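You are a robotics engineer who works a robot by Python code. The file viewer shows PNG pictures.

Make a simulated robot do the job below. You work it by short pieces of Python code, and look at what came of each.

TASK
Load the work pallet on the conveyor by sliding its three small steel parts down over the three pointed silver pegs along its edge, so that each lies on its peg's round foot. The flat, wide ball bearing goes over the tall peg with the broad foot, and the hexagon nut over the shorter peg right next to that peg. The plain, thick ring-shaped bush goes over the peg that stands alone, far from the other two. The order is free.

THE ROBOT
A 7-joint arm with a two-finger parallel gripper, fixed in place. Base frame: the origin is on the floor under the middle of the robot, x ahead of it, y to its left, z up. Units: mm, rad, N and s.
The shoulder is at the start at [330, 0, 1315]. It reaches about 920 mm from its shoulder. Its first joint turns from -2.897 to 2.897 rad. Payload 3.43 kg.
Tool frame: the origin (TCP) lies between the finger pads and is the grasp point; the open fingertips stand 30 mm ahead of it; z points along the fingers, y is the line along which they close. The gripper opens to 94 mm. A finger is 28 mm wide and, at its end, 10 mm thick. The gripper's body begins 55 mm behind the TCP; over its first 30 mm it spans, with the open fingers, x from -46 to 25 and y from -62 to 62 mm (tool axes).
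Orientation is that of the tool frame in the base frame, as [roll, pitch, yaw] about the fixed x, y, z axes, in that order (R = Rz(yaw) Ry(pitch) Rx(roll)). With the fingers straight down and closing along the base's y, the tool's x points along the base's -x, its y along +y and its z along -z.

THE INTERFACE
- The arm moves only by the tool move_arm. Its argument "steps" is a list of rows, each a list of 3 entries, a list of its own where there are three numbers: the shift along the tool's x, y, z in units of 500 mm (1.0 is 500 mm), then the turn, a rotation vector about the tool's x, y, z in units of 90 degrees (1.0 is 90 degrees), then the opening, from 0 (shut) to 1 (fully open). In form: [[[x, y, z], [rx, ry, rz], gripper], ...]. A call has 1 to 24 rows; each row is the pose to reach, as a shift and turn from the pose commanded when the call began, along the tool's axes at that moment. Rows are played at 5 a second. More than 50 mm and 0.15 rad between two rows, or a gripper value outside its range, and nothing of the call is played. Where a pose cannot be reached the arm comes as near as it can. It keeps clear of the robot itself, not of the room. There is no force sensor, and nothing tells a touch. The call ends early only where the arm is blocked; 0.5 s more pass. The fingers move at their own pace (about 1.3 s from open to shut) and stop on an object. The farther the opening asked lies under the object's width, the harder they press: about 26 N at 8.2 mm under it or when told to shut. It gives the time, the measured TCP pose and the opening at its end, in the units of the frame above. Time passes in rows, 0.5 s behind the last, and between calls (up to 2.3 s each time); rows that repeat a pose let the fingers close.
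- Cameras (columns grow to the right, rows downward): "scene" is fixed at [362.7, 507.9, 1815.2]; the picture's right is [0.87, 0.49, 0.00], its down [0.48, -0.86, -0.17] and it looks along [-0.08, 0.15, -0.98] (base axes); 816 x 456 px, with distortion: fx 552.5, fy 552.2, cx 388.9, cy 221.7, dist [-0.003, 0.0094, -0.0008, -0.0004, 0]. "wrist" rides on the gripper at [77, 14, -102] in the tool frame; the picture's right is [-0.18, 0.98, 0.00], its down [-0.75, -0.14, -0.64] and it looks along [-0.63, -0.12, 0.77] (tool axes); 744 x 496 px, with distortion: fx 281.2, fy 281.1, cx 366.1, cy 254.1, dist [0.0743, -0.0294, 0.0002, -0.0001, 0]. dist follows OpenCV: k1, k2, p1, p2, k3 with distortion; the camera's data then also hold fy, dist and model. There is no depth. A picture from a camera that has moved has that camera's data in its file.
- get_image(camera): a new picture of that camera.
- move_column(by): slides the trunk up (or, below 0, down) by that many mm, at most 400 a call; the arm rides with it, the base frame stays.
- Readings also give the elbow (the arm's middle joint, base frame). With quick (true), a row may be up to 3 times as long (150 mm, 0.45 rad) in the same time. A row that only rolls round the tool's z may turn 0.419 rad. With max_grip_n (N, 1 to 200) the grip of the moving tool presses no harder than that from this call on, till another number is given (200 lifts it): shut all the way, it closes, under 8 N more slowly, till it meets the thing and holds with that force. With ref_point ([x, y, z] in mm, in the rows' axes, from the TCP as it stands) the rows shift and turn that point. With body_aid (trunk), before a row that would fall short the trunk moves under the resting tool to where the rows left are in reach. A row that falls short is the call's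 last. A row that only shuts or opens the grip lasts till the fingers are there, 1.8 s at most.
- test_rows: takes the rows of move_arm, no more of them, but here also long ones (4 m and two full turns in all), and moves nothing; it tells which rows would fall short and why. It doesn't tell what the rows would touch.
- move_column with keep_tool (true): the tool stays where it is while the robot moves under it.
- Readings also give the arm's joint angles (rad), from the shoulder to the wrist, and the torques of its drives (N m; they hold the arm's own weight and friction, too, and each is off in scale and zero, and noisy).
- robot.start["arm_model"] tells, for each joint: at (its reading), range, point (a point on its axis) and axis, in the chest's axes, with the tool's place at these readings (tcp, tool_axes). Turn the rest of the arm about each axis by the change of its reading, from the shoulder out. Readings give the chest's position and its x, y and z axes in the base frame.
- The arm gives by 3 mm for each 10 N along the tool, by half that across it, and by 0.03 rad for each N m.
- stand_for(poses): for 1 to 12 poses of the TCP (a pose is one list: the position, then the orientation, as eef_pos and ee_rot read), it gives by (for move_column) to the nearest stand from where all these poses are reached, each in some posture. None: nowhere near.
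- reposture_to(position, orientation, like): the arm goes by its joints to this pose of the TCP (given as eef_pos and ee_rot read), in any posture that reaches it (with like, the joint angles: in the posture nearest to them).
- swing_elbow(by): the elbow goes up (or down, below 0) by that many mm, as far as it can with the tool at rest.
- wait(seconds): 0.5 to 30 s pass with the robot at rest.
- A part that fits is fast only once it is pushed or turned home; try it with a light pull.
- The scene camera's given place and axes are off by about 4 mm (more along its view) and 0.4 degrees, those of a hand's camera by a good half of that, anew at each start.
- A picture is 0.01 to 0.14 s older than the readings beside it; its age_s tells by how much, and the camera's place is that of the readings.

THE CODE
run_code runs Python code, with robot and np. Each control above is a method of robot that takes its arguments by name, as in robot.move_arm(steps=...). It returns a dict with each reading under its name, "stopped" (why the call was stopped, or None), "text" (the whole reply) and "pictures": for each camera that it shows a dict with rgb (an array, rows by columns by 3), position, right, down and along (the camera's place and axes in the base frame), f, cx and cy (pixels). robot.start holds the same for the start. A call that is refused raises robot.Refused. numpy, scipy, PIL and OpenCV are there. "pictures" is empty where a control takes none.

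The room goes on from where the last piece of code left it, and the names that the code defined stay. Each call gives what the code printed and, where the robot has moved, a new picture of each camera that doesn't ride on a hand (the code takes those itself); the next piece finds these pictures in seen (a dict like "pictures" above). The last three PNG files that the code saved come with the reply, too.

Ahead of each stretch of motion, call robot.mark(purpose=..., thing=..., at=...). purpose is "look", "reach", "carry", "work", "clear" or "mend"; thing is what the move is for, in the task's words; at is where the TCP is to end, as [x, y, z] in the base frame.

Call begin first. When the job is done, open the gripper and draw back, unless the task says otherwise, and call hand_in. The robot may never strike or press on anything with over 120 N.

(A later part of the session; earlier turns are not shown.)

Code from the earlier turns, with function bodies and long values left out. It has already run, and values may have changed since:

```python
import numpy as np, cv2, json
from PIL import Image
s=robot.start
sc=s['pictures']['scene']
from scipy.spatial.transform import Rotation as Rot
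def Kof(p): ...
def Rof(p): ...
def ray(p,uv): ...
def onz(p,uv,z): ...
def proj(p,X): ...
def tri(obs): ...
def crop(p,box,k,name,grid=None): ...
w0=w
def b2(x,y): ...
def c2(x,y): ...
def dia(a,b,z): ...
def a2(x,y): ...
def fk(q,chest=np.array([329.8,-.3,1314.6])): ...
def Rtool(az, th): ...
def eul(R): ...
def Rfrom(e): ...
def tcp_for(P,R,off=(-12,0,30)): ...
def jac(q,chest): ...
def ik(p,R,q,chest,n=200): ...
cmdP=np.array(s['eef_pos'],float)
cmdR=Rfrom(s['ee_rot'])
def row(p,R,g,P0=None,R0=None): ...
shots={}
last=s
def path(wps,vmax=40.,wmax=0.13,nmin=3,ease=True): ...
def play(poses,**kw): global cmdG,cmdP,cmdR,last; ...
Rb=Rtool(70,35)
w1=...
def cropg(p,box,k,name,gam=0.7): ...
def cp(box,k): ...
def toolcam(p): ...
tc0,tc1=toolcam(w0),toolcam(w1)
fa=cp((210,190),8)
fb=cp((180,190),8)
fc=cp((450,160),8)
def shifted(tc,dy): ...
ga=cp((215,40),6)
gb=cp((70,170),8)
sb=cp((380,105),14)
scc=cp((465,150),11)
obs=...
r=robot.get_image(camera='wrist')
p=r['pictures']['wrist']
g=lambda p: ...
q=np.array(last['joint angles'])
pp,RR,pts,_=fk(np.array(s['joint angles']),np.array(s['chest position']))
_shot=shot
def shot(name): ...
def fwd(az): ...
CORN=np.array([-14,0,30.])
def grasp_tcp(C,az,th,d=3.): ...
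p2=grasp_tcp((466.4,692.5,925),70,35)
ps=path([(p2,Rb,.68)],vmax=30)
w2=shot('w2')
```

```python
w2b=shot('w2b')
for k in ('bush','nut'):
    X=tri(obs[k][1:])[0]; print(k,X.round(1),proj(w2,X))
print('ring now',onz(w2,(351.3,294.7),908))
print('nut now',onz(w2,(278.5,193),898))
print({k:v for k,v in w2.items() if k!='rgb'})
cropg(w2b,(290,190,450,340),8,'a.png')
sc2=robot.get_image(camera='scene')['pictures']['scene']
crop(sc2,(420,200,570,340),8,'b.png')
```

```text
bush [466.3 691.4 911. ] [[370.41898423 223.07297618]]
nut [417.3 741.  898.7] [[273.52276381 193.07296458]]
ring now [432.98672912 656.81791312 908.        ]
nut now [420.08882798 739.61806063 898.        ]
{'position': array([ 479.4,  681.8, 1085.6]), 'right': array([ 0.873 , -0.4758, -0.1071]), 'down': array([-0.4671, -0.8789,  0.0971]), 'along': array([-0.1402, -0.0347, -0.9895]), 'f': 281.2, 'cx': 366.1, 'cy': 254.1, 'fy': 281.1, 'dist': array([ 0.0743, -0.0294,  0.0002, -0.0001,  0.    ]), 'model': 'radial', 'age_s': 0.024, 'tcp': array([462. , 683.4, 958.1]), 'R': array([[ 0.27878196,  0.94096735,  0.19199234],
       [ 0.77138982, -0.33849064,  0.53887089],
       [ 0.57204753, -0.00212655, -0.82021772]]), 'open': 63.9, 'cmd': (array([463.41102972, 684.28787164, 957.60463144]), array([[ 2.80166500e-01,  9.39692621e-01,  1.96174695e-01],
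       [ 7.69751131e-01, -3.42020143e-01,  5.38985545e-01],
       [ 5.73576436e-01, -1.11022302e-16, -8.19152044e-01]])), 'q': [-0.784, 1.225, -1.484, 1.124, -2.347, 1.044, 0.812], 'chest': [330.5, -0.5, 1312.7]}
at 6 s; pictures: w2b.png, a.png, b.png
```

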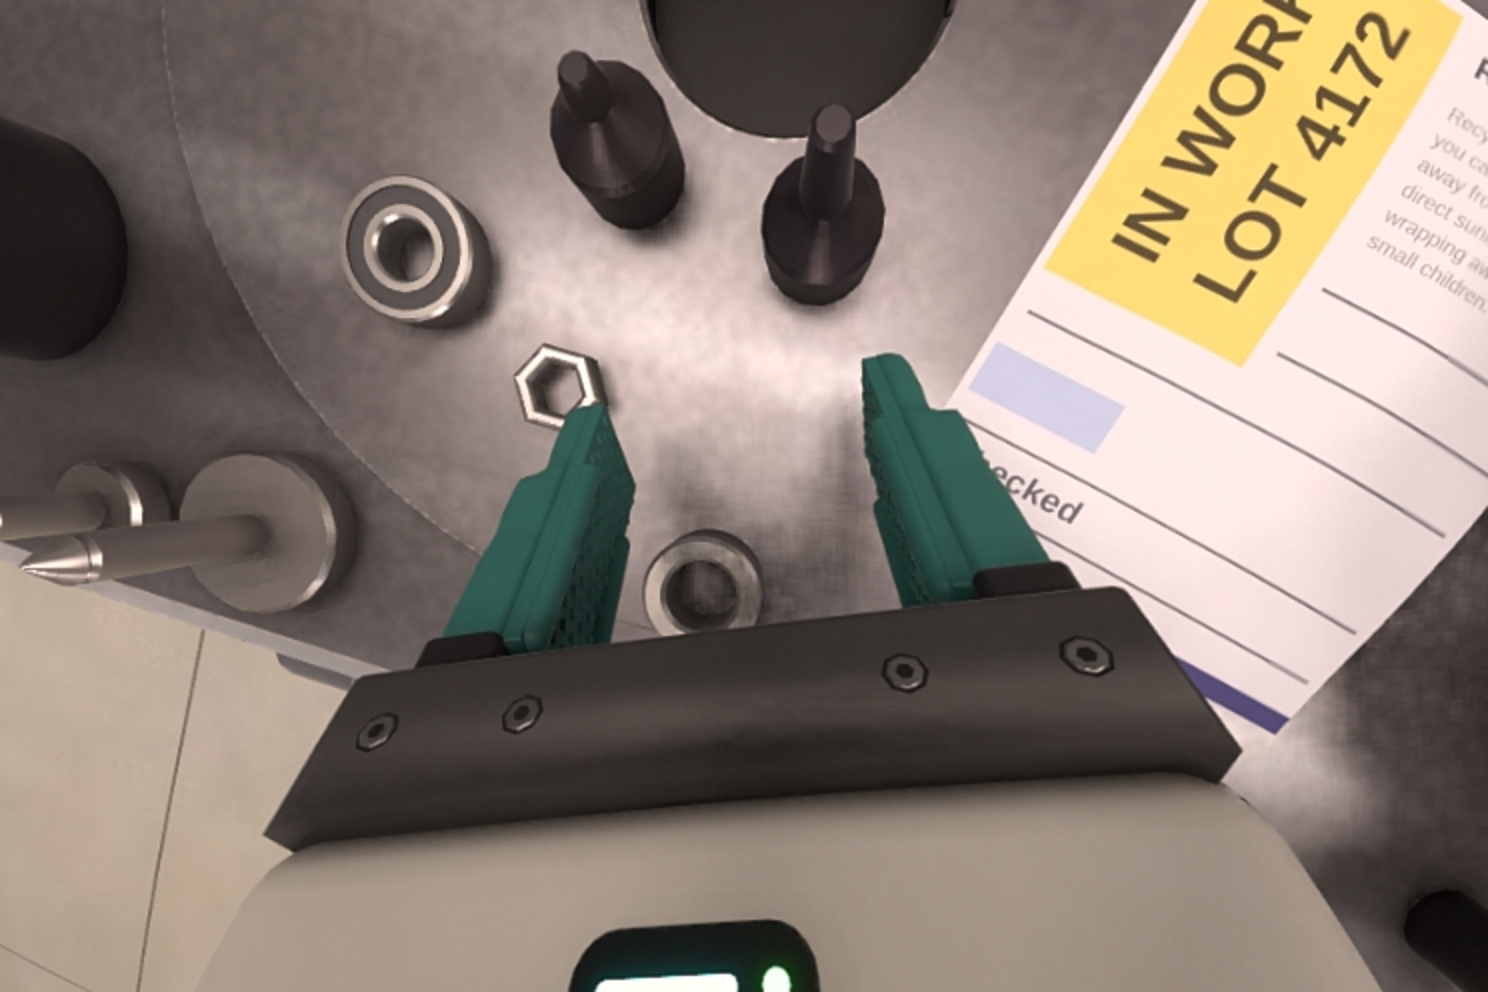

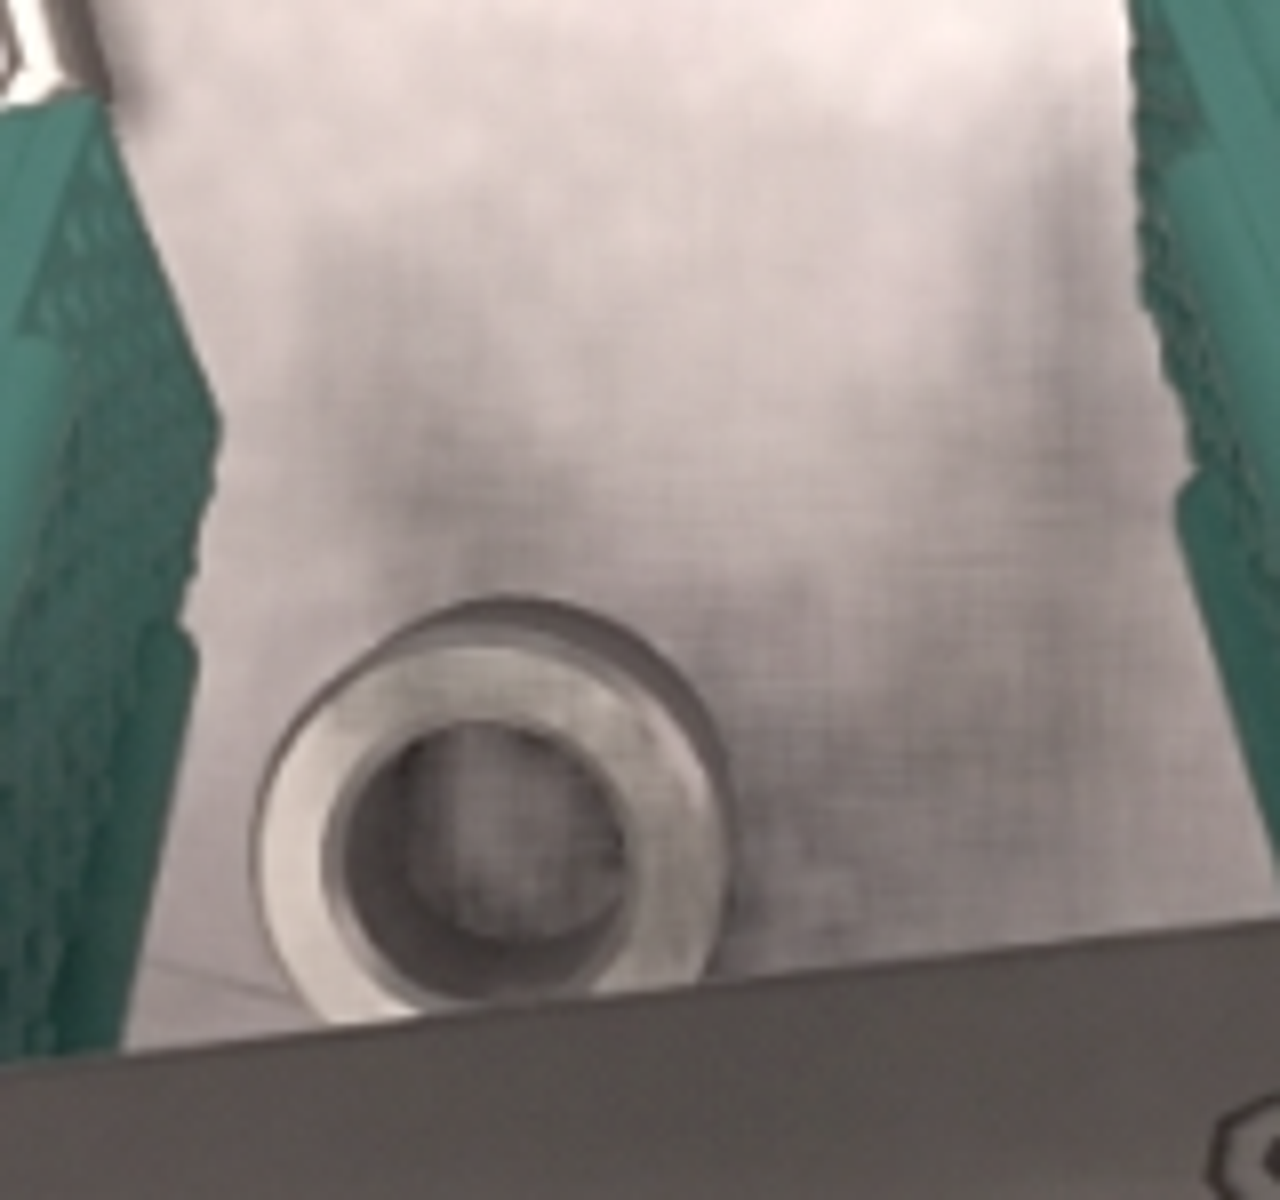

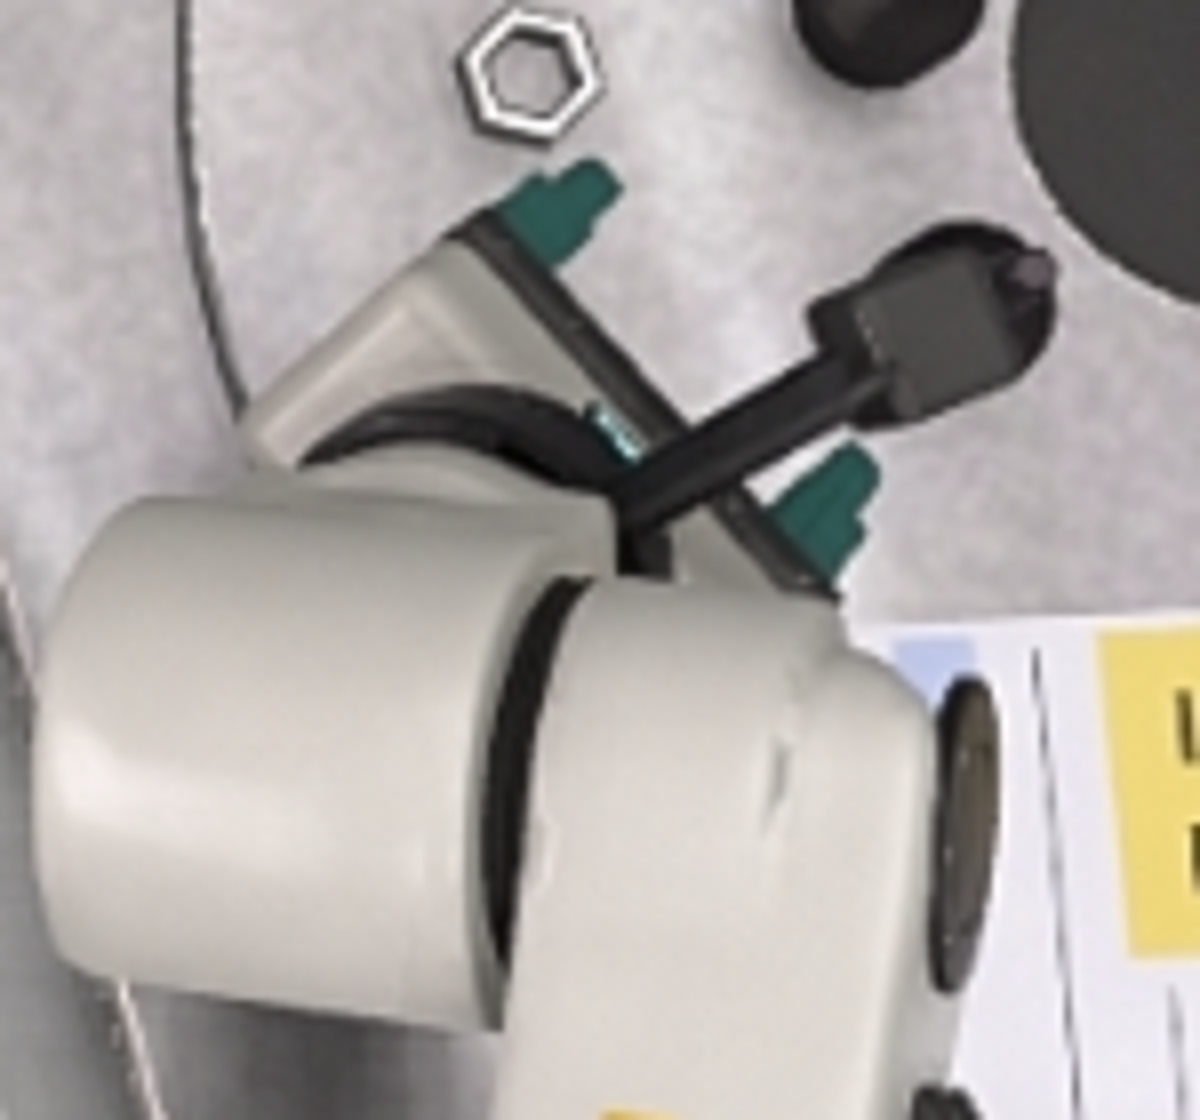

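```python
from scipy.ndimage import map_coordinates, gaussian_filter
from scipy.optimize import least_squares
def gray(p): return cv2.cvtColor(p['rgb'],cv2.COLOR_RGB2GRAY).astype(float)
def onz_many(p,uv,z):
    n=cv2.undistortPointsIter(np.array(uv,float).reshape(-1,1,2),Kof(p),np.array(p['dist'],float),None,None,(3,100,1e-10))[:,0]
    d=np.c_[n,np.ones(len(n))]@Rof(p); o=np.array(p['position']); return o+d*((z-o[2])/d[:,2])[:,None]
def circ(c,r,n=72,a0=0,a1=360):
    a=np.radians(np.linspace(a0,a1,n,endpoint=(a1-a0)<360)); return np.array(c)+r*np.c_[np.cos(a),np.sin(a),0*a]
def fitcirc(p,uv,z,r,sign,win=2.,arcs=((0,360),),it=4,fixr=False):
    """sign +1: brighter outward. gives centre(3), r, centre pixel, rms"""
    G=gaussian_filter(gray(p),.5); c=onz(p,uv,z)
    for i in range(it):
        ang=np.radians(np.concatenate([np.arange(a,b,4.) for a,b in arcs])); t=np.linspace(-win,win,41); E=[];W=[]
        for a in ang:
            u=np.array([np.cos(a),np.sin(a),0]); px=proj(p,c+np.outer(r+t,u))
            v=map_coordinates(G,[px[:,1],px[:,0]],order=3,prefilter=False,mode='nearest'); d=np.gradient(v)*sign if sign else np.abs(np.gradient(v)); j=np.argmax(d)
            if 0<j<40 and d[j]>0: E.append(c+(r+t[j])*u);W.append(d[j])
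        E=np.array(E)
        f=lambda x:np.hypot(E[:,0]-x[0],E[:,1]-x[1])-(r if fixr else x[2])
        o=least_squares(f,[c[0],c[1],r],loss='soft_l1',f_scale=.15); c=np.array([o.x[0],o.x[1],z]); r=r if fixr else o.x[2]
    return c,r,proj(p,c)[0],float(np.median(np.abs(o.fun)))
def overlay(p,box,k,name,curves=(),pts=(),gam=.8):
    a=(255*(p['rgb']/255.)**gam).astype(np.uint8)
    im=Image.fromarray(a).crop(box); im=np.array(im.resize((im.width*k,im.height*k),Image.BICUBIC))
    f=lambda uv:(np.array(uv)-box[:2]+.5)*k-.5
    for cv in curves:
        for q in f(proj(p,cv)): cv2.circle(im,(int(round(q[0])),int(round(q[1]))),1,(255,0,0),-1)
    for q in pts:
        q=f(q); cv2.drawMarker(im,(int(round(q[0])),int(round(q[1]))),(0,255,0),cv2.MARKER_CROSS,14,1)
    Image.fromarray(im).save(name)
F={}
for nm,p,uv in [('sc',sc,scc(308,229)),('w1',w1,ga(216,477)),('w2',w2,(202.5,124.5))]:
    a=fitcirc(p,uv,905,19.3,+1,win=1.8); b=fitcirc(p,uv,905,13.7,-1,win=1.8); print('bear',nm,a,b); F['bear',nm]=(a[2]+b[2])/2
for nm,p,uv in [('sc',sc,scc(386,1078)),('w1',w1,ga(955,890))]:
    a=fitcirc(p,uv,908,19.3,-1,win=1.8); b=fitcirc(p,uv,908,13,+1,win=1.8); print('bush',nm,a,b); F['bush',nm]=(a[2]+b[2])/2
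cropg(w2,(150,10,460,230),5,'a.png'); cropg(w2,(0,210,200,320),7,'b.png'); cropg(w2,(460,0,744,380),4,'c.png')
```

```text
bear sc (array([395.41857132, 812.70114579, 905.        ]), np.float64(19.39444414826934), array([492.74147211, 170.20475793]), 0.08680259488801845) (array([395.27111703, 812.69230566, 905.        ]), np.float64(14.111596379015994), array([492.66201198, 170.16840344]), 0.08382854919656335)
bear w1 (array([398.54356358, 799.77351302, 905.        ]), np.float64(19.255714290532634), array([249.95990991, 118.57138032]), 0.07195378526548701) (array([398.55811586, 799.70903833, 905.        ]), np.float64(13.45141136342445), array([250.00967493, 118.62842171]), 0.08630977498943704)
bear w2 (array([400.03910788, 799.14816085, 905.        ]), np.float64(19.062527971987844), array([201.00359359, 123.7253489 ]), 0.005354712983576704) (array([400.0610417, 799.1299674, 905.       ]), np.float64(13.212337060442204), array([201.04610042, 123.73359705]), 0.08175162160682081)
bush sc (array([465.663439  , 699.37261111, 908.        ]), np.float64(18.443517744227734), array([499.52394649, 247.64451385]), 0.1800083029227295) (array([465.78905852, 699.47168797, 908.        ]), np.float64(13.296642055836259), array([499.61882725, 247.62914871]), 0.13460190269300654)
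bush w1 (array([467.50340128, 690.29467186, 908.        ]), np.float64(18.332409648838457), array([373.50549105, 188.20661521]), 0.08871890528892301) (array([467.46048682, 690.31166019, 908.        ]), np.float64(13.1487495272987), array([373.45441625, 188.21391632]), 0.09090586943144974)
at 6 s; pictures: a.png, b.png, c.png
```

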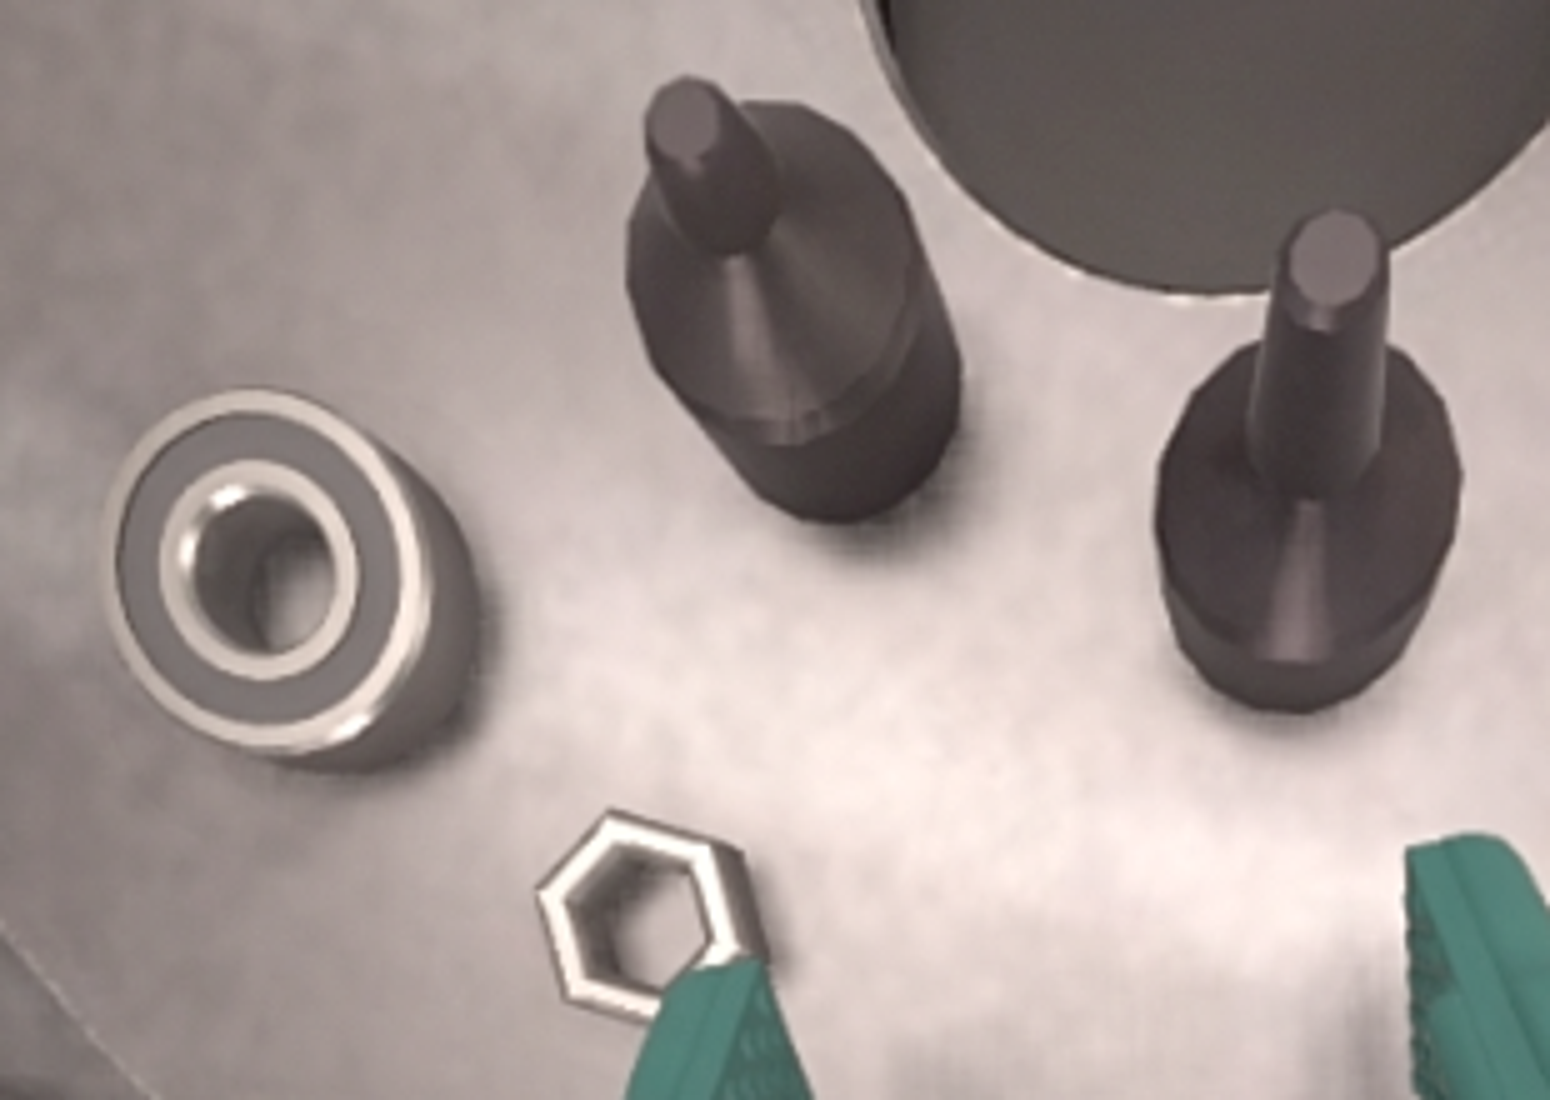

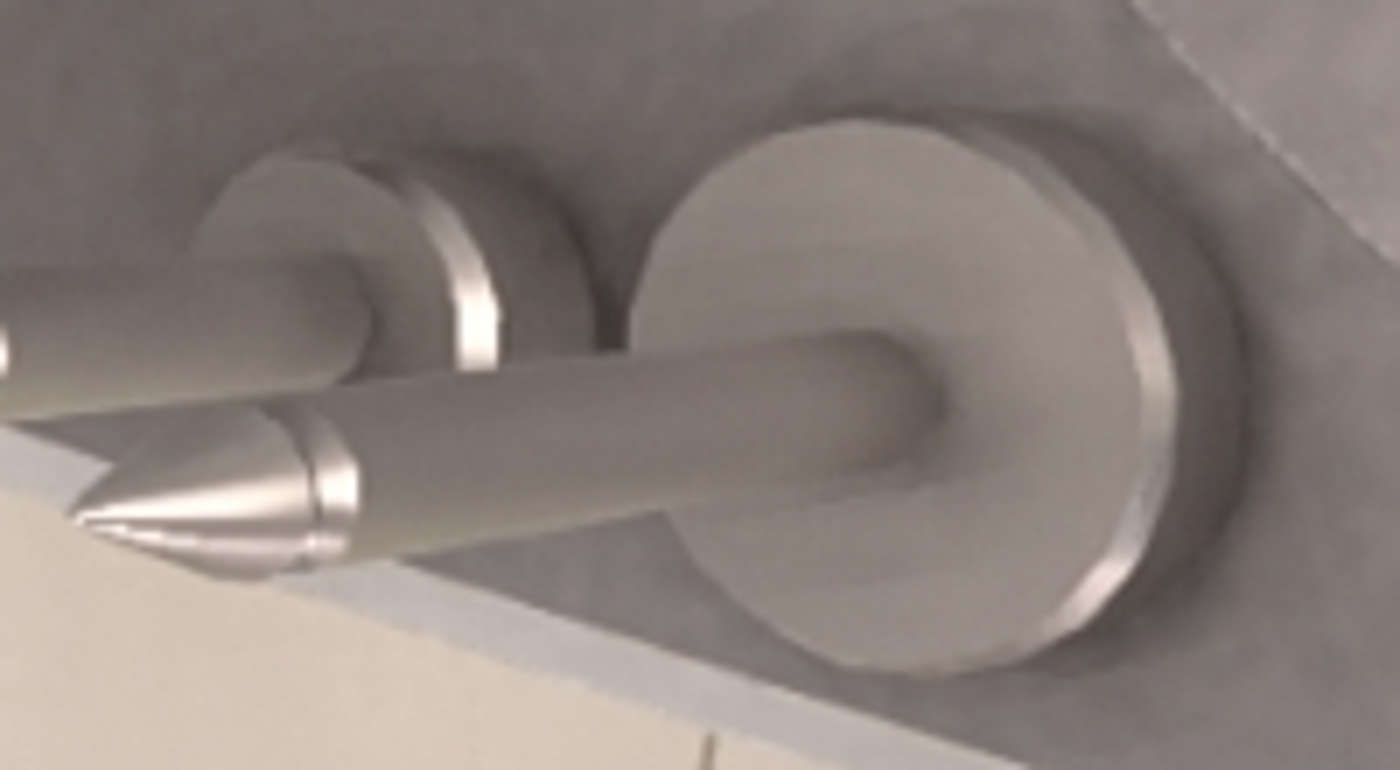

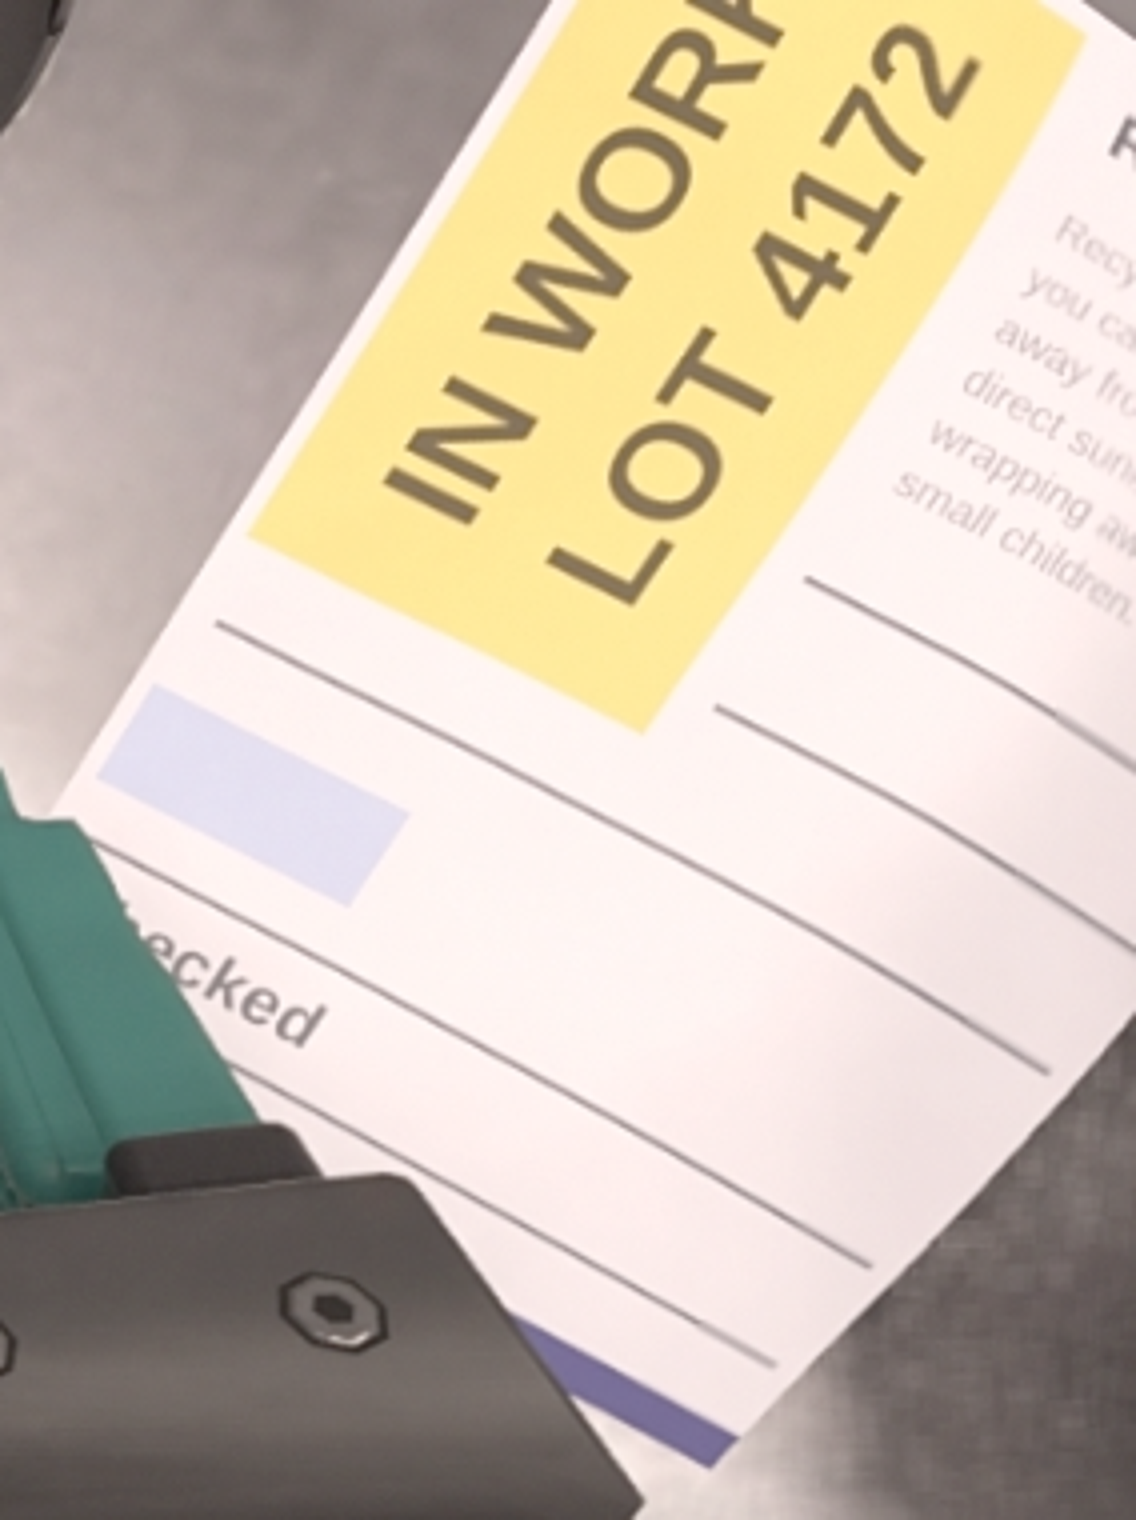

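```python
cropg(w1,(410,0,744,310),4,'a.png',1); cropg(sc,(495,265,650,385),9,'b.png',1); cropg(w0,(545,195,650,300),12,'c.png',1)
```

```text
at 6 s; pictures: a.png, b.png, c.png
```

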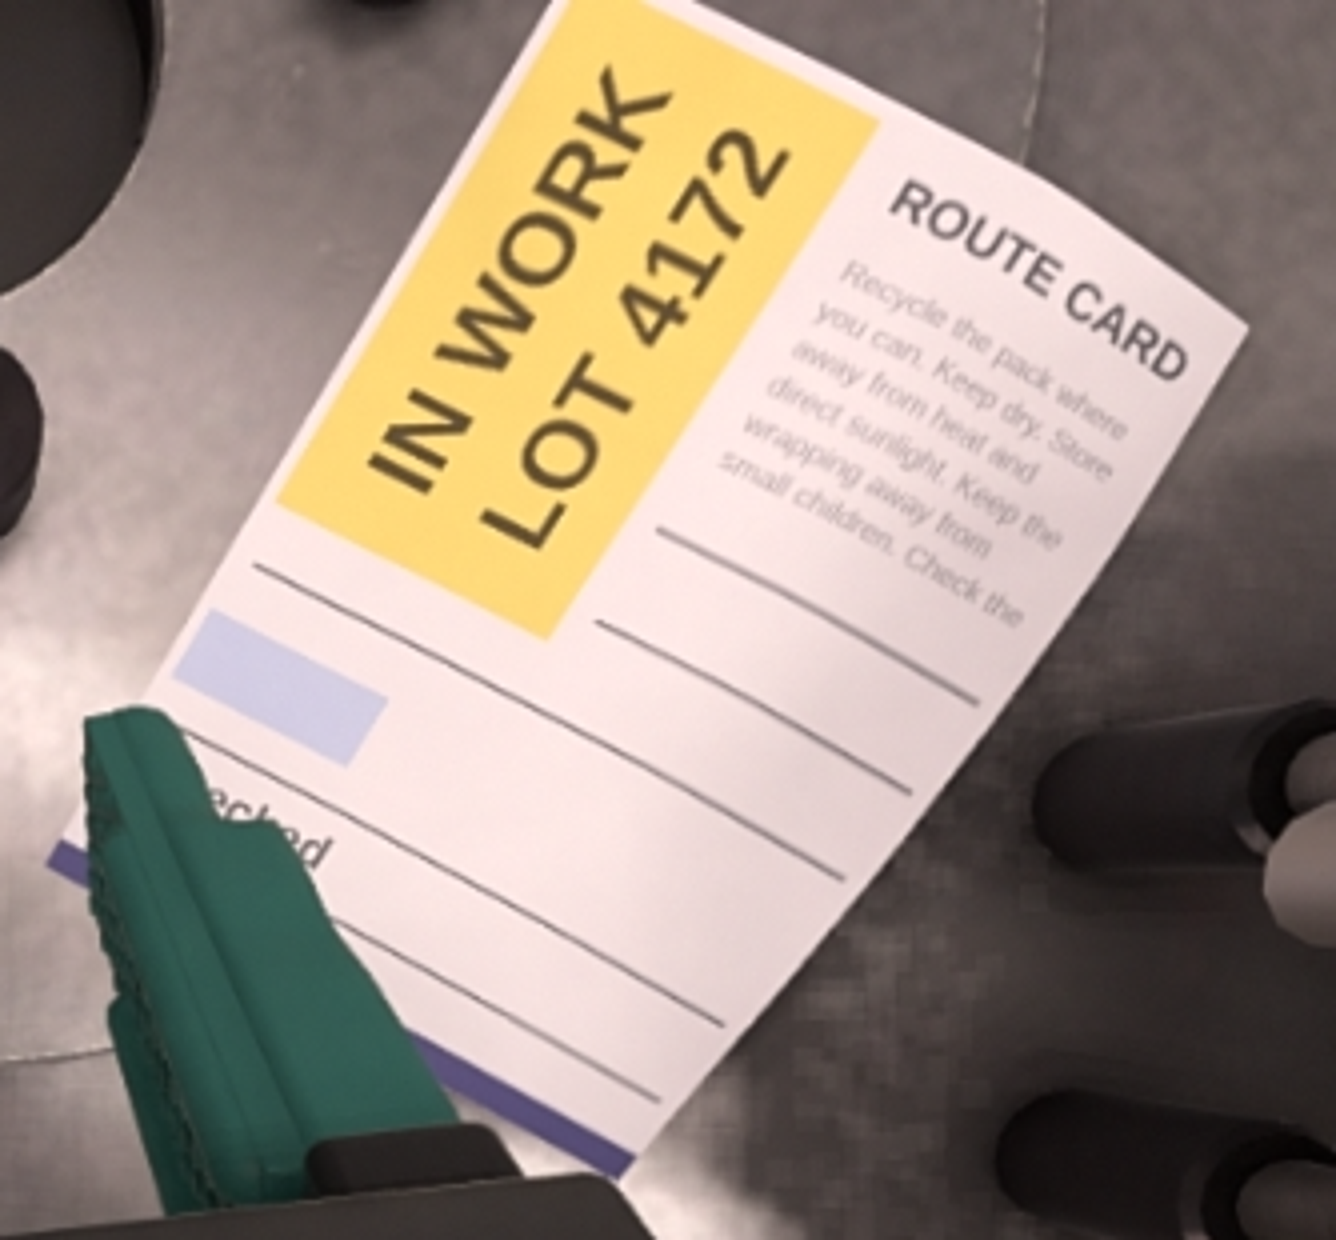

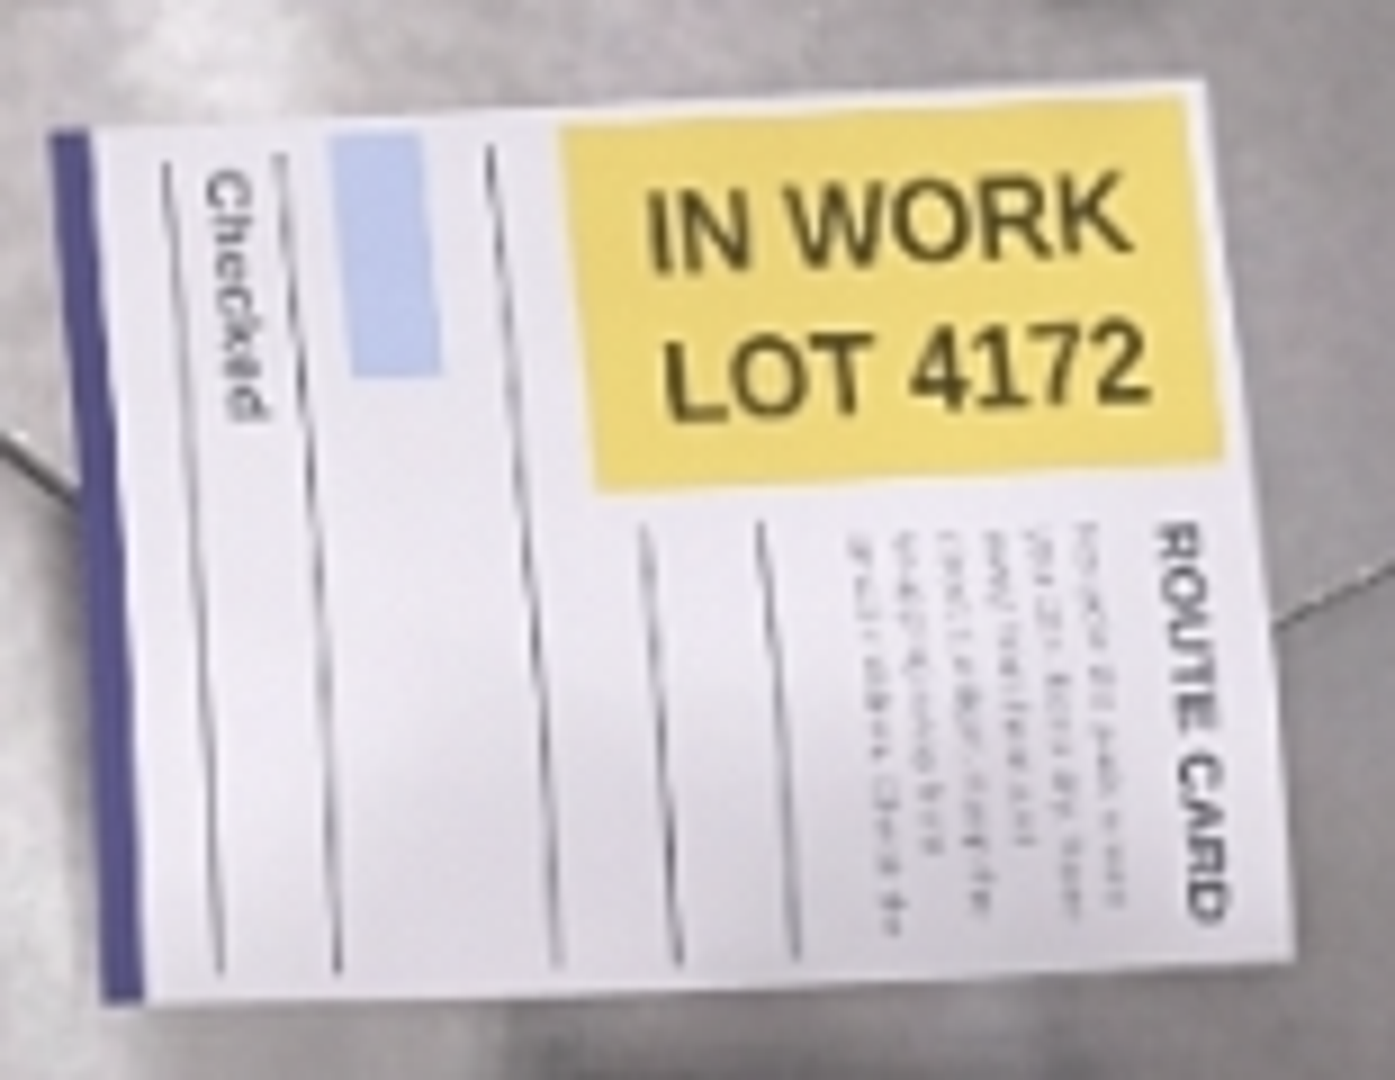

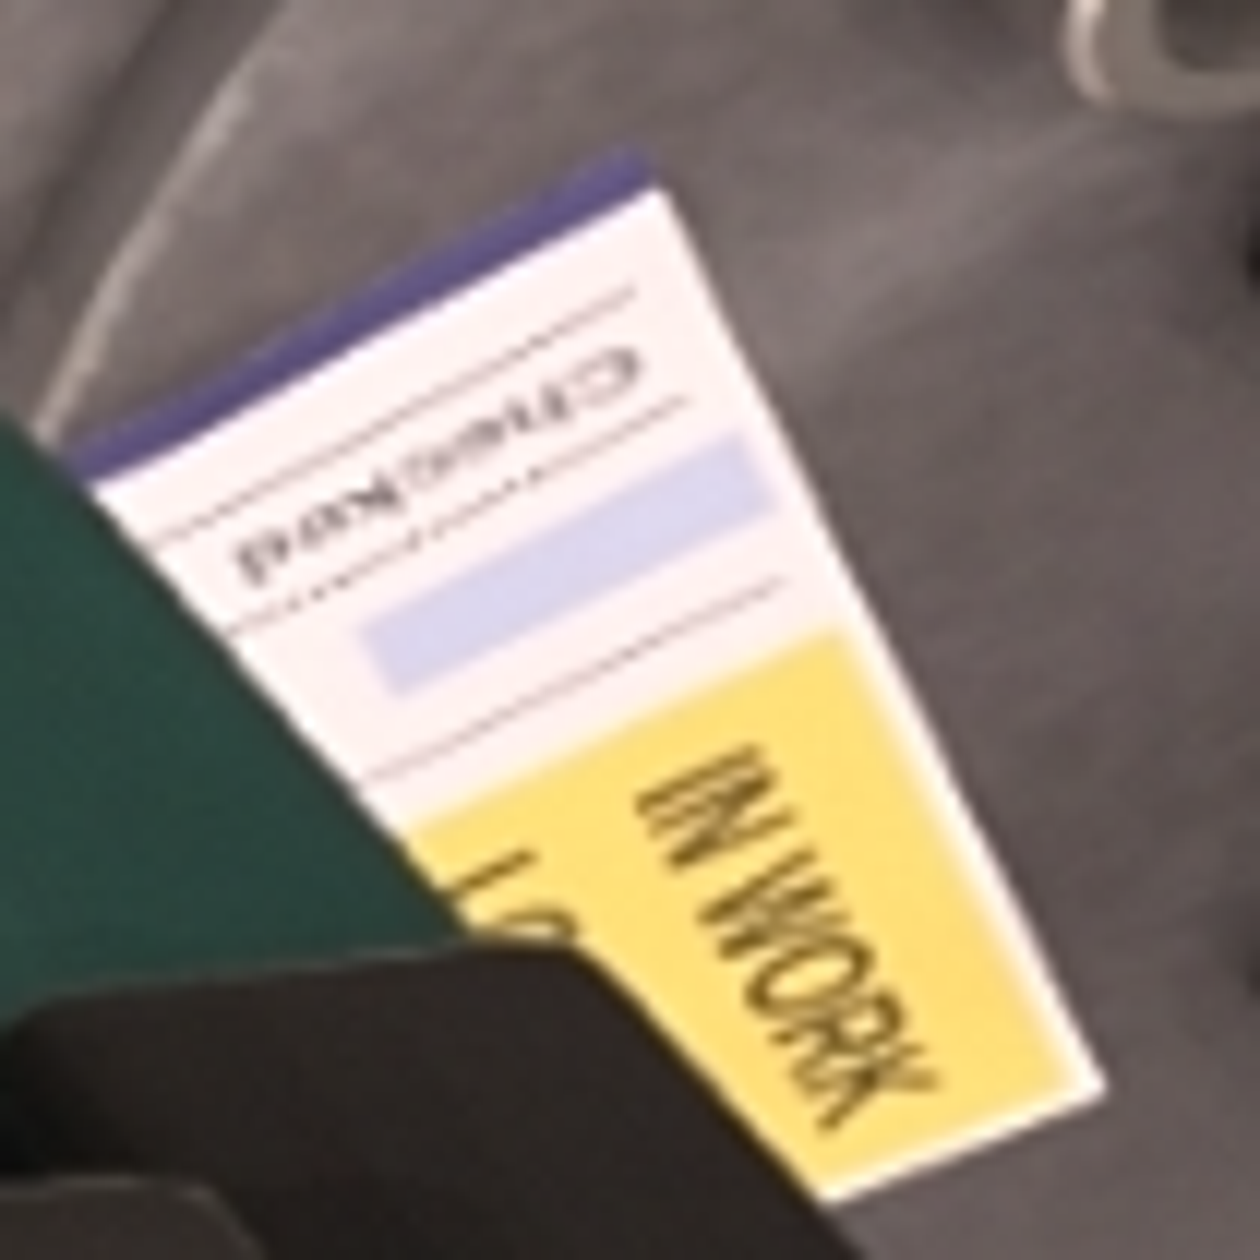

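```python
A1=cp((410,0),4);AS=cp((495,265),9);A0=cp((545,195),12);A2=cp((460,0),4);H2=cp((150,10),5);J2=cp((0,210),7)
OB=[] # (point, view, uv, sigma)
def add(n,sig=.4,**kw):
    for v,uv in kw.items(): OB.append((n,v,np.array(uv,float),sig))
add('Y1',w1=A1(275,503),sc=AS(557,127),w0=A0(838,622),w2=A2(246,537))
add('Y2',w1=A1(548,641),sc=AS(597,494),w2=A2(643,737))
add('Y3',w1=A1(880,122),sc=AS(1226,463),w2=A2(1087,36))
add('B1',w1=A1(211,607),sc=AS(419,132),w0=A0(783,507),w2=A2(154,682))
add('B2',w1=A1(171,676),sc=AS(331,135),w0=A0(745,428),w2=A2(95,777))
add('B3',w1=A1(389,699),sc=AS(442,376),w0=A0(396,700),w2=A2(411,814))
add('B4',w1=A1(349,769),sc=AS(353,379),w0=A0(354,627),w2=A2(351,908))
add('P1',w1=A1(63,840),sc=AS(91,129),w0=A0(660,186))
add('P2',w1=A1(636,1158),sc=AS(144,1002),w2=A2(739,1439))
add('C3',w1=A1(1250,327),sc=AS(1295,961))
add('C4',sc=AS(1202,77),w0=A0(1107,1089))
add('bear',.2,sc=F['bear','sc'],w1=F['bear','w1'],w2=F['bear','w2'])
add('bush0',.25,sc=F['bush','sc'],w1=F['bush','w1']); add('bush0',.6,w0=a2(558,606))
add('nut',.5,sc=scc(238,651),w0=a2(908,305),w1=ga(538,776),w2=H2(637,917))
add('b1tip',.5,sc=b2(668,777),w1=ga(611,112),w2=H2(686,122))
add('b2tip',.5,sc=b2(716,935),w0=a2(900,912),w1=ga(1111,228),w2=H2(1334,258))
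add('talltip',.5,w1=gb(455,452),w2=J2(66,521)); add('talltip',1,sc=sb(552,660))
add('shorttip',.5,w1=gb(68,377)); add('shorttip',1,sc=sb(293,215))
add('hole',.6,sc=b2(41,352),w1=(62.5,206))
add('post',.7,sc=c2(322,765),w0=(440,297.5),w1=(691.5,403.5))
for nm,p,uv,ar in [('sc',sc,sb(523,828),((0,360),)),('w1',w1,gb(962,450),((0,150),(225,360))),('w2',w2,J2(885,397),((0,150),(225,360)))]:
    a=fitcirc(p,uv,886,30,-1,win=2.,arcs=ar); print('tallfoot',nm,a); F['tallfoot',nm]=a
a=fitcirc(sc,sb(288,347),886,17,-1,arcs=((150,450),)); print('shortfoot',a); F['shortfoot','sc']=a
a=fitcirc(sc,c2(242,499),886,18,-1); print('lonefoot',a); F['lonefoot','sc']=a
add('tallfoot',.3,sc=F['tallfoot','sc'][2]); add('tallfoot',.8,w1=F['tallfoot','w1'][2],w2=F['tallfoot','w2'][2])
add('shortfoot',.3,sc=F['shortfoot','sc'][2]); add('shortfoot',1,w1=gb(468,390),w2=J2(322,325))
FO=[('near',-63.9/2,fa(737,97)),('near',-93.9/2,fb(755,138)),('near',93.9/2,fc(106,108)),('near',63.9/2,H2(1405,849)),
    ('far',-63.9/2,fa(860,425)),('far',-93.9/2,fb(902,455)),('far',93.9/2,fc(92,495))]
CP0=np.array([77,14,-102.2]); CR0=Rot.from_matrix([Rof(toolcam(p)) for p in (w0,w1,w2)]).mean().as_matrix()
def mkcam(base,pos,Rm):
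    d=dict(base); d['position']=pos; d['right'],d['down'],d['along']=Rm; return d
def priors(p):
    Rc=Rof(p).T@CR0; pc=p['position']-Rc@CP0; pf,Rf,_,_=fk(np.array(p['q']),np.array(p['chest']))
    return np.mean([p['tcp'],pc,p['cmd'][0],pf],0),Rot.from_matrix([p['R'],Rc,Rf]).mean().as_matrix()
for k in ('w0','w1','w2'):
    p=shots[k]; Rc=Rof(p).T@CR0; print(k,p['tcp'],(p['position']-Rc@CP0).round(1),p['cmd'][0].round(1),fk(np.array(p['q']),np.array(p['chest']))[0].round(1))
def BA(views,flat=('Y1','Y2','Y3','B1','B2','B3','B4','P1','C4'),vert=(('talltip','tallfoot'),('shorttip','shortfoot')),verbose=True):
    names=sorted({o[0] for o in OB}); pri={v:priors(shots[v]) for v in views}
    X0=[]
    for n in names:
        o=[((sc if v=='sc' else shots[v]),uv) for m,v,uv,_ in OB if m==n]; X0.append(tri(o)[0])
    nv=len(views); x0=np.r_[np.zeros(12+6*nv),14,-14,30,0,888,np.ravel(X0)]
    def unpack(x):
        cams={'sc':mkcam(sc,sc['position']+x[:3],Rof(sc)@Rot.from_rotvec(x[3:6]/1000).as_matrix().T)}
        cp_=CP0+x[6:9]; cr=CR0@Rot.from_rotvec(x[9:12]/1000).as_matrix().T; T={}
        for i,v in enumerate(views):
            d=x[12+6*i:18+6*i]; P=pri[v][0]+d[:3]; R=Rot.from_rotvec(d[3:]/1000).as_matrix()@pri[v][1]; T[v]=(P,R)
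            cams[v]=mkcam(shots[v],P+R@cp_,cr@R.T)
        return cams,mkcam(w0,cp_,cr),T,x[12+6*nv:17+6*nv],dict(zip(names,x[17+6*nv:].reshape(-1,3)))
    def res(x):
        cams,tc,T,fg,X=unpack(x); r=[]
        for v in cams:
            o=[q for q in OB if q[1]==v]
            if o: r.append(((proj(cams[v],[X[q[0]] for q in o])-np.array([q[2] for q in o]))/np.array([q[3] for q in o])[:,None]).ravel())
        r.append(((proj(tc,[[fg[0] if k=='near' else fg[1],y+np.sign(y)*fg[3],fg[2]] for k,y,_ in FO])-np.array([f[2] for f in FO]))/.5).ravel())
        r+= [x[:3]/3.5,x[3:6]/5,x[6:9]/2,x[9:12]/3,x[12:12+6*nv]/np.tile([.7]*3+[1.5]*3,nv),[(fg[0]+fg[1])/.7,(fg[0]-fg[1]-27.5)/1,(fg[2]-30)/.7,fg[3]/1.5],[(X[n][2]-fg[4])/.3 for n in flat]]
        for a,b in vert: r.append((X[a]-X[b])[:2]/.2)
        return np.concatenate(r)
    o=least_squares(res,x0,loss='soft_l1',f_scale=1.5); cams,tc,T,fg,X=unpack(o.x)
    C=np.sqrt(np.diag(np.linalg.inv(o.jac.T@o.jac)))
    if verbose:
        print('rms',np.sqrt(np.mean(o.fun**2)).round(2),'scene',o.x[:6].round(1),'wrist',o.x[6:12].round(1),'+-',C[6:12].round(1),'fingers,disc',fg.round(2),C[12+6*nv:17+6*nv].round(2))
        for i,v in enumerate(views): print(v,o.x[12+6*i:18+6*i].round(1),'true-cmd',(T[v][0]-shots[v]['cmd'][0]).round(1))
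        for i,n in enumerate(names): print(n,X[n].round(1),C[17+6*nv+3*i:20+6*nv+3*i].round(1),[(v,float(np.linalg.norm(proj(cams[v],X[n])[0]-uv).round(1))) for m,v,uv,_ in OB if m==n])
    return cams,tc,T,fg,X
cams,TC,TT,fg,X=BA(['w0','w1','w2'])
```

```text
tallfoot sc (array([275.35925323, 765.03049088, 886.        ]), np.float64(30.814646202684393), array([416.82652327, 163.84529739]), 0.2050549017738419)
tallfoot w1 (array([281.30142136, 753.15990376, 886.        ]), np.float64(30.141416138507694), array([188.87750069, 226.04177525]), 0.10167785250240158)
tallfoot w2 (array([284.98716303, 752.09584188, 886.        ]), np.float64(30.97322977618902), array([127.68450356, 266.79569453]), 0.4416909207119275)
shortfoot (array([219.72926204, 805.45562389, 886.        ]), np.float64(17.980926211353754), array([400.04549758, 129.60971558]), 0.18806108529553356)
lonefoot (array([535.7806884 , 502.77807881, 886.        ]), np.float64(17.872202517397845), array([480.20533603, 374.74313456]), 0.09822746555098227)
w0 [ 306.2  361.6 1138.7] [ 306.4  361.5 1138.8] [ 306.2  361.6 1138.7] [ 305.4  361.2 1138.6]
w1 [ 452.5  653.2 1036.4] [ 454.4  650.6 1036.5] [ 453.5  653.1 1036.5] [ 453.7  651.6 1036.7]
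w2 [462.  683.4 958.1] [464.3 682.1 957.8] [463.4 684.3 957.6] [462.2 682.6 958.6]
rms 0.47 scene [ 2.5 -0.5 -7.  -3.3  0.5  5.5] wrist [ 2.1 -0.8  2.6 -1.1  0.6  1.9] +- [0.8 0.4 1.3 1.9 2.1 1.9] fingers,disc [ 13.61 -13.63  29.77   1.06 885.2 ] [0.36 0.4  0.7  0.39 1.79]
w0 [ 0.1 -0.4  0.2  0.1 -0.5 -0.4] true-cmd [-0.1 -0.6  0.2]
w1 [-0.3  0.1 -0.2  0.   0.3  0.6] true-cmd [-0.2 -0.8 -0.1]
w2 [ 0.1  0.3  0.1  0.4 -0.6 -1.1] true-cmd [-0.3 -0.9  0.5]
B1 [553.3 687.  885.1] [0.7 0.8 1.8] [('w1', 0.1), ('sc', 0.3), ('w0', 0.2), ('w2', 0.1)]
B2 [538.8 677.9 885.2] [0.7 0.7 1.8] [('w1', 0.1), ('sc', 0.3), ('w0', 0.1), ('w2', 0.1)]
B3 [577.3 648.9 885.3] [0.8 0.7 1.8] [('w1', 0.1), ('sc', 0.3), ('w0', 0.3), ('w2', 0.1)]
B4 [563.3 639.6 885.4] [0.8 0.7 1.8] [('w1', 0.3), ('sc', 0.4), ('w0', 0.8), ('w2', 0.2)]
C3 [760.8 631.6 877.4] [1.8 0.9 2.2] [('w1', 0.0), ('sc', 0.0)]
C4 [675.  766.6 885.2] [1.2 1.2 1.8] [('sc', 0.1), ('w0', 0.2)]
P1 [500.  656.8 885.2] [0.6 0.7 1.8] [('w1', 0.4), ('sc', 0.3), ('w0', 0.3)]
P2 [583.9 523.1 869.6] [0.9 0.9 2.1] [('w1', 0.3), ('sc', 0.1), ('w2', 0.2)]
Y1 [574.8 700.1 885.1] [0.8 0.8 1.8] [('w1', 0.2), ('sc', 0.2), ('w0', 0.3), ('w2', 0.3)]
Y2 [610.7 643.4 885.1] [0.9 0.7 1.8] [('w1', 0.3), ('sc', 0.3), ('w2', 0.3)]
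Y3 [708.5 704.8 885.1] [1.3 1.  1.8] [('w1', 0.1), ('sc', 0.4), ('w2', 0.1)]
b1tip [475.1 796.9 935.1] [0.6 1.7 2.7] [('sc', 0.3), ('w1', 0.3), ('w2', 0.2)]
b2tip [517.4 742.7 956.4] [0.7 1.  1.9] [('sc', 0.5), ('w0', 0.3), ('w1', 0.2), ('w2', 0.1)]
bear [395.7 809.8 895.9] [0.7 1.2 2.1] [('sc', 0.0), ('w1', 0.0), ('w2', 0.0)]
bush0 [466.6 695.8 904.5] [0.6 0.8 2. ] [('sc', 0.2), ('w1', 0.1), ('w0', 0.2)]
hole [147.5 856.9 864.9] [2.2 1.9 2.9] [('sc', 0.1), ('w1', 0.0)]
nut [417.2 746.3 893. ] [0.6 0.9 1.9] [('sc', 0.3), ('w0', 0.1), ('w1', 0.2), ('w2', 0.4)]
post [600.3 428.7 925.1] [1.1 1.1 1.9] [('sc', 0.6), ('w0', 0.2), ('w1', 0.2)]
shortfoot [220.1 800.9 878.1] [1.4 1.3 2.3] [('sc', 0.1), ('w1', 0.8), ('w2', 0.7)]
shorttip [220.1 800.9 924.9] [1.4 1.3 2.1] [('w1', 0.0), ('sc', 0.4)]
tallfoot [275.7 761.  876.9] [1.2 1.  2.3] [('sc', 0.2), ('w1', 0.9), ('w2', 0.8)]
talltip [275.7 761.  946.7] [1.2 1.  1.9] [('w1', 0.0), ('w2', 0.1), ('sc', 0.5)]
at 6 s; pictures: none, as the robot has not moved
```

```python
c1,c2_=cams['w1'],cams['w2']
fz=cp((290,190),8)
a=fitcirc(c2_,fz(480,862),904.5,18.5,0,win=1.2,arcs=((-20,170),)); b=fitcirc(c2_,fz(480,862),904.5,13,+1,win=1.2,arcs=((-40,190),)); print(a,b,sep='\n')
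print(fitcirc(c1,F['bush','w1'],904.5,18.5,-1),fitcirc(c1,F['bush','w1'],904.5,13,1),fitcirc(c1,F['bush','w1'],904.5,20.5,1,win=1.),sep='\n')
bx,by,_=X['bear']; nx,ny,_=X['nut']
def hexa(c,af,a0,n=10):
    V=[np.array(c)+af/np.sqrt(3)*fwd(a0+60*i) for i in range(7)]
    return np.concatenate([np.linspace(V[i],V[i+1],n) for i in range(6)])
overlay(c2_,(160,75,320,225),8,'a.png',[circ((bx,by,895.9),20.1),circ((bx,by,895.9),24),circ((bx,by,885.2),24),circ((bx,by,885.2),10),hexa((nx,ny,893),27,19),hexa((nx,ny,885.2),27,19)])
cb=b[0]
overlay(c2_,(310,250,400,330),12,'b.png',[circ(cb,13),circ(cb,20.5),circ((cb[0],cb[1],885.2),20.5),circ((cb[0],cb[1],885.2),12)])
b0=X['bush0']
overlay(cams['w0'],(610,110,744,215),10,'c.png',[circ(b0,20.5),circ((b0[0],b0[1],885.2),20.5),hexa((nx,ny,893),27,19),hexa((nx,ny,885.2),27,19)])
```

```text
(array([429.18765099, 659.94674674, 904.5       ]), np.float64(18.480833872637575), array([349.56665432, 297.9086513 ]), 0.0541624983640574)
(array([428.78854873, 659.65364798, 904.5       ]), np.float64(13.235367123863172), array([349.25745894, 298.56771739]), 0.40299345463787084)
(array([466.68298617, 695.83812056, 904.5       ]), np.float64(18.516996046233874), array([373.50625589, 188.20726525]), 0.09910144470047122)
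(array([466.64650397, 695.8382715 , 904.5       ]), np.float64(13.288097097017218), array([373.47081682, 188.22759269]), 0.09866013441205013)
(array([466.59767423, 695.40532755, 904.5       ]), np.float64(20.466685377937225), array([373.65206586, 188.68194187]), 0.20206374748484812)
at 6 s; pictures: a.png, b.png, c.png
```

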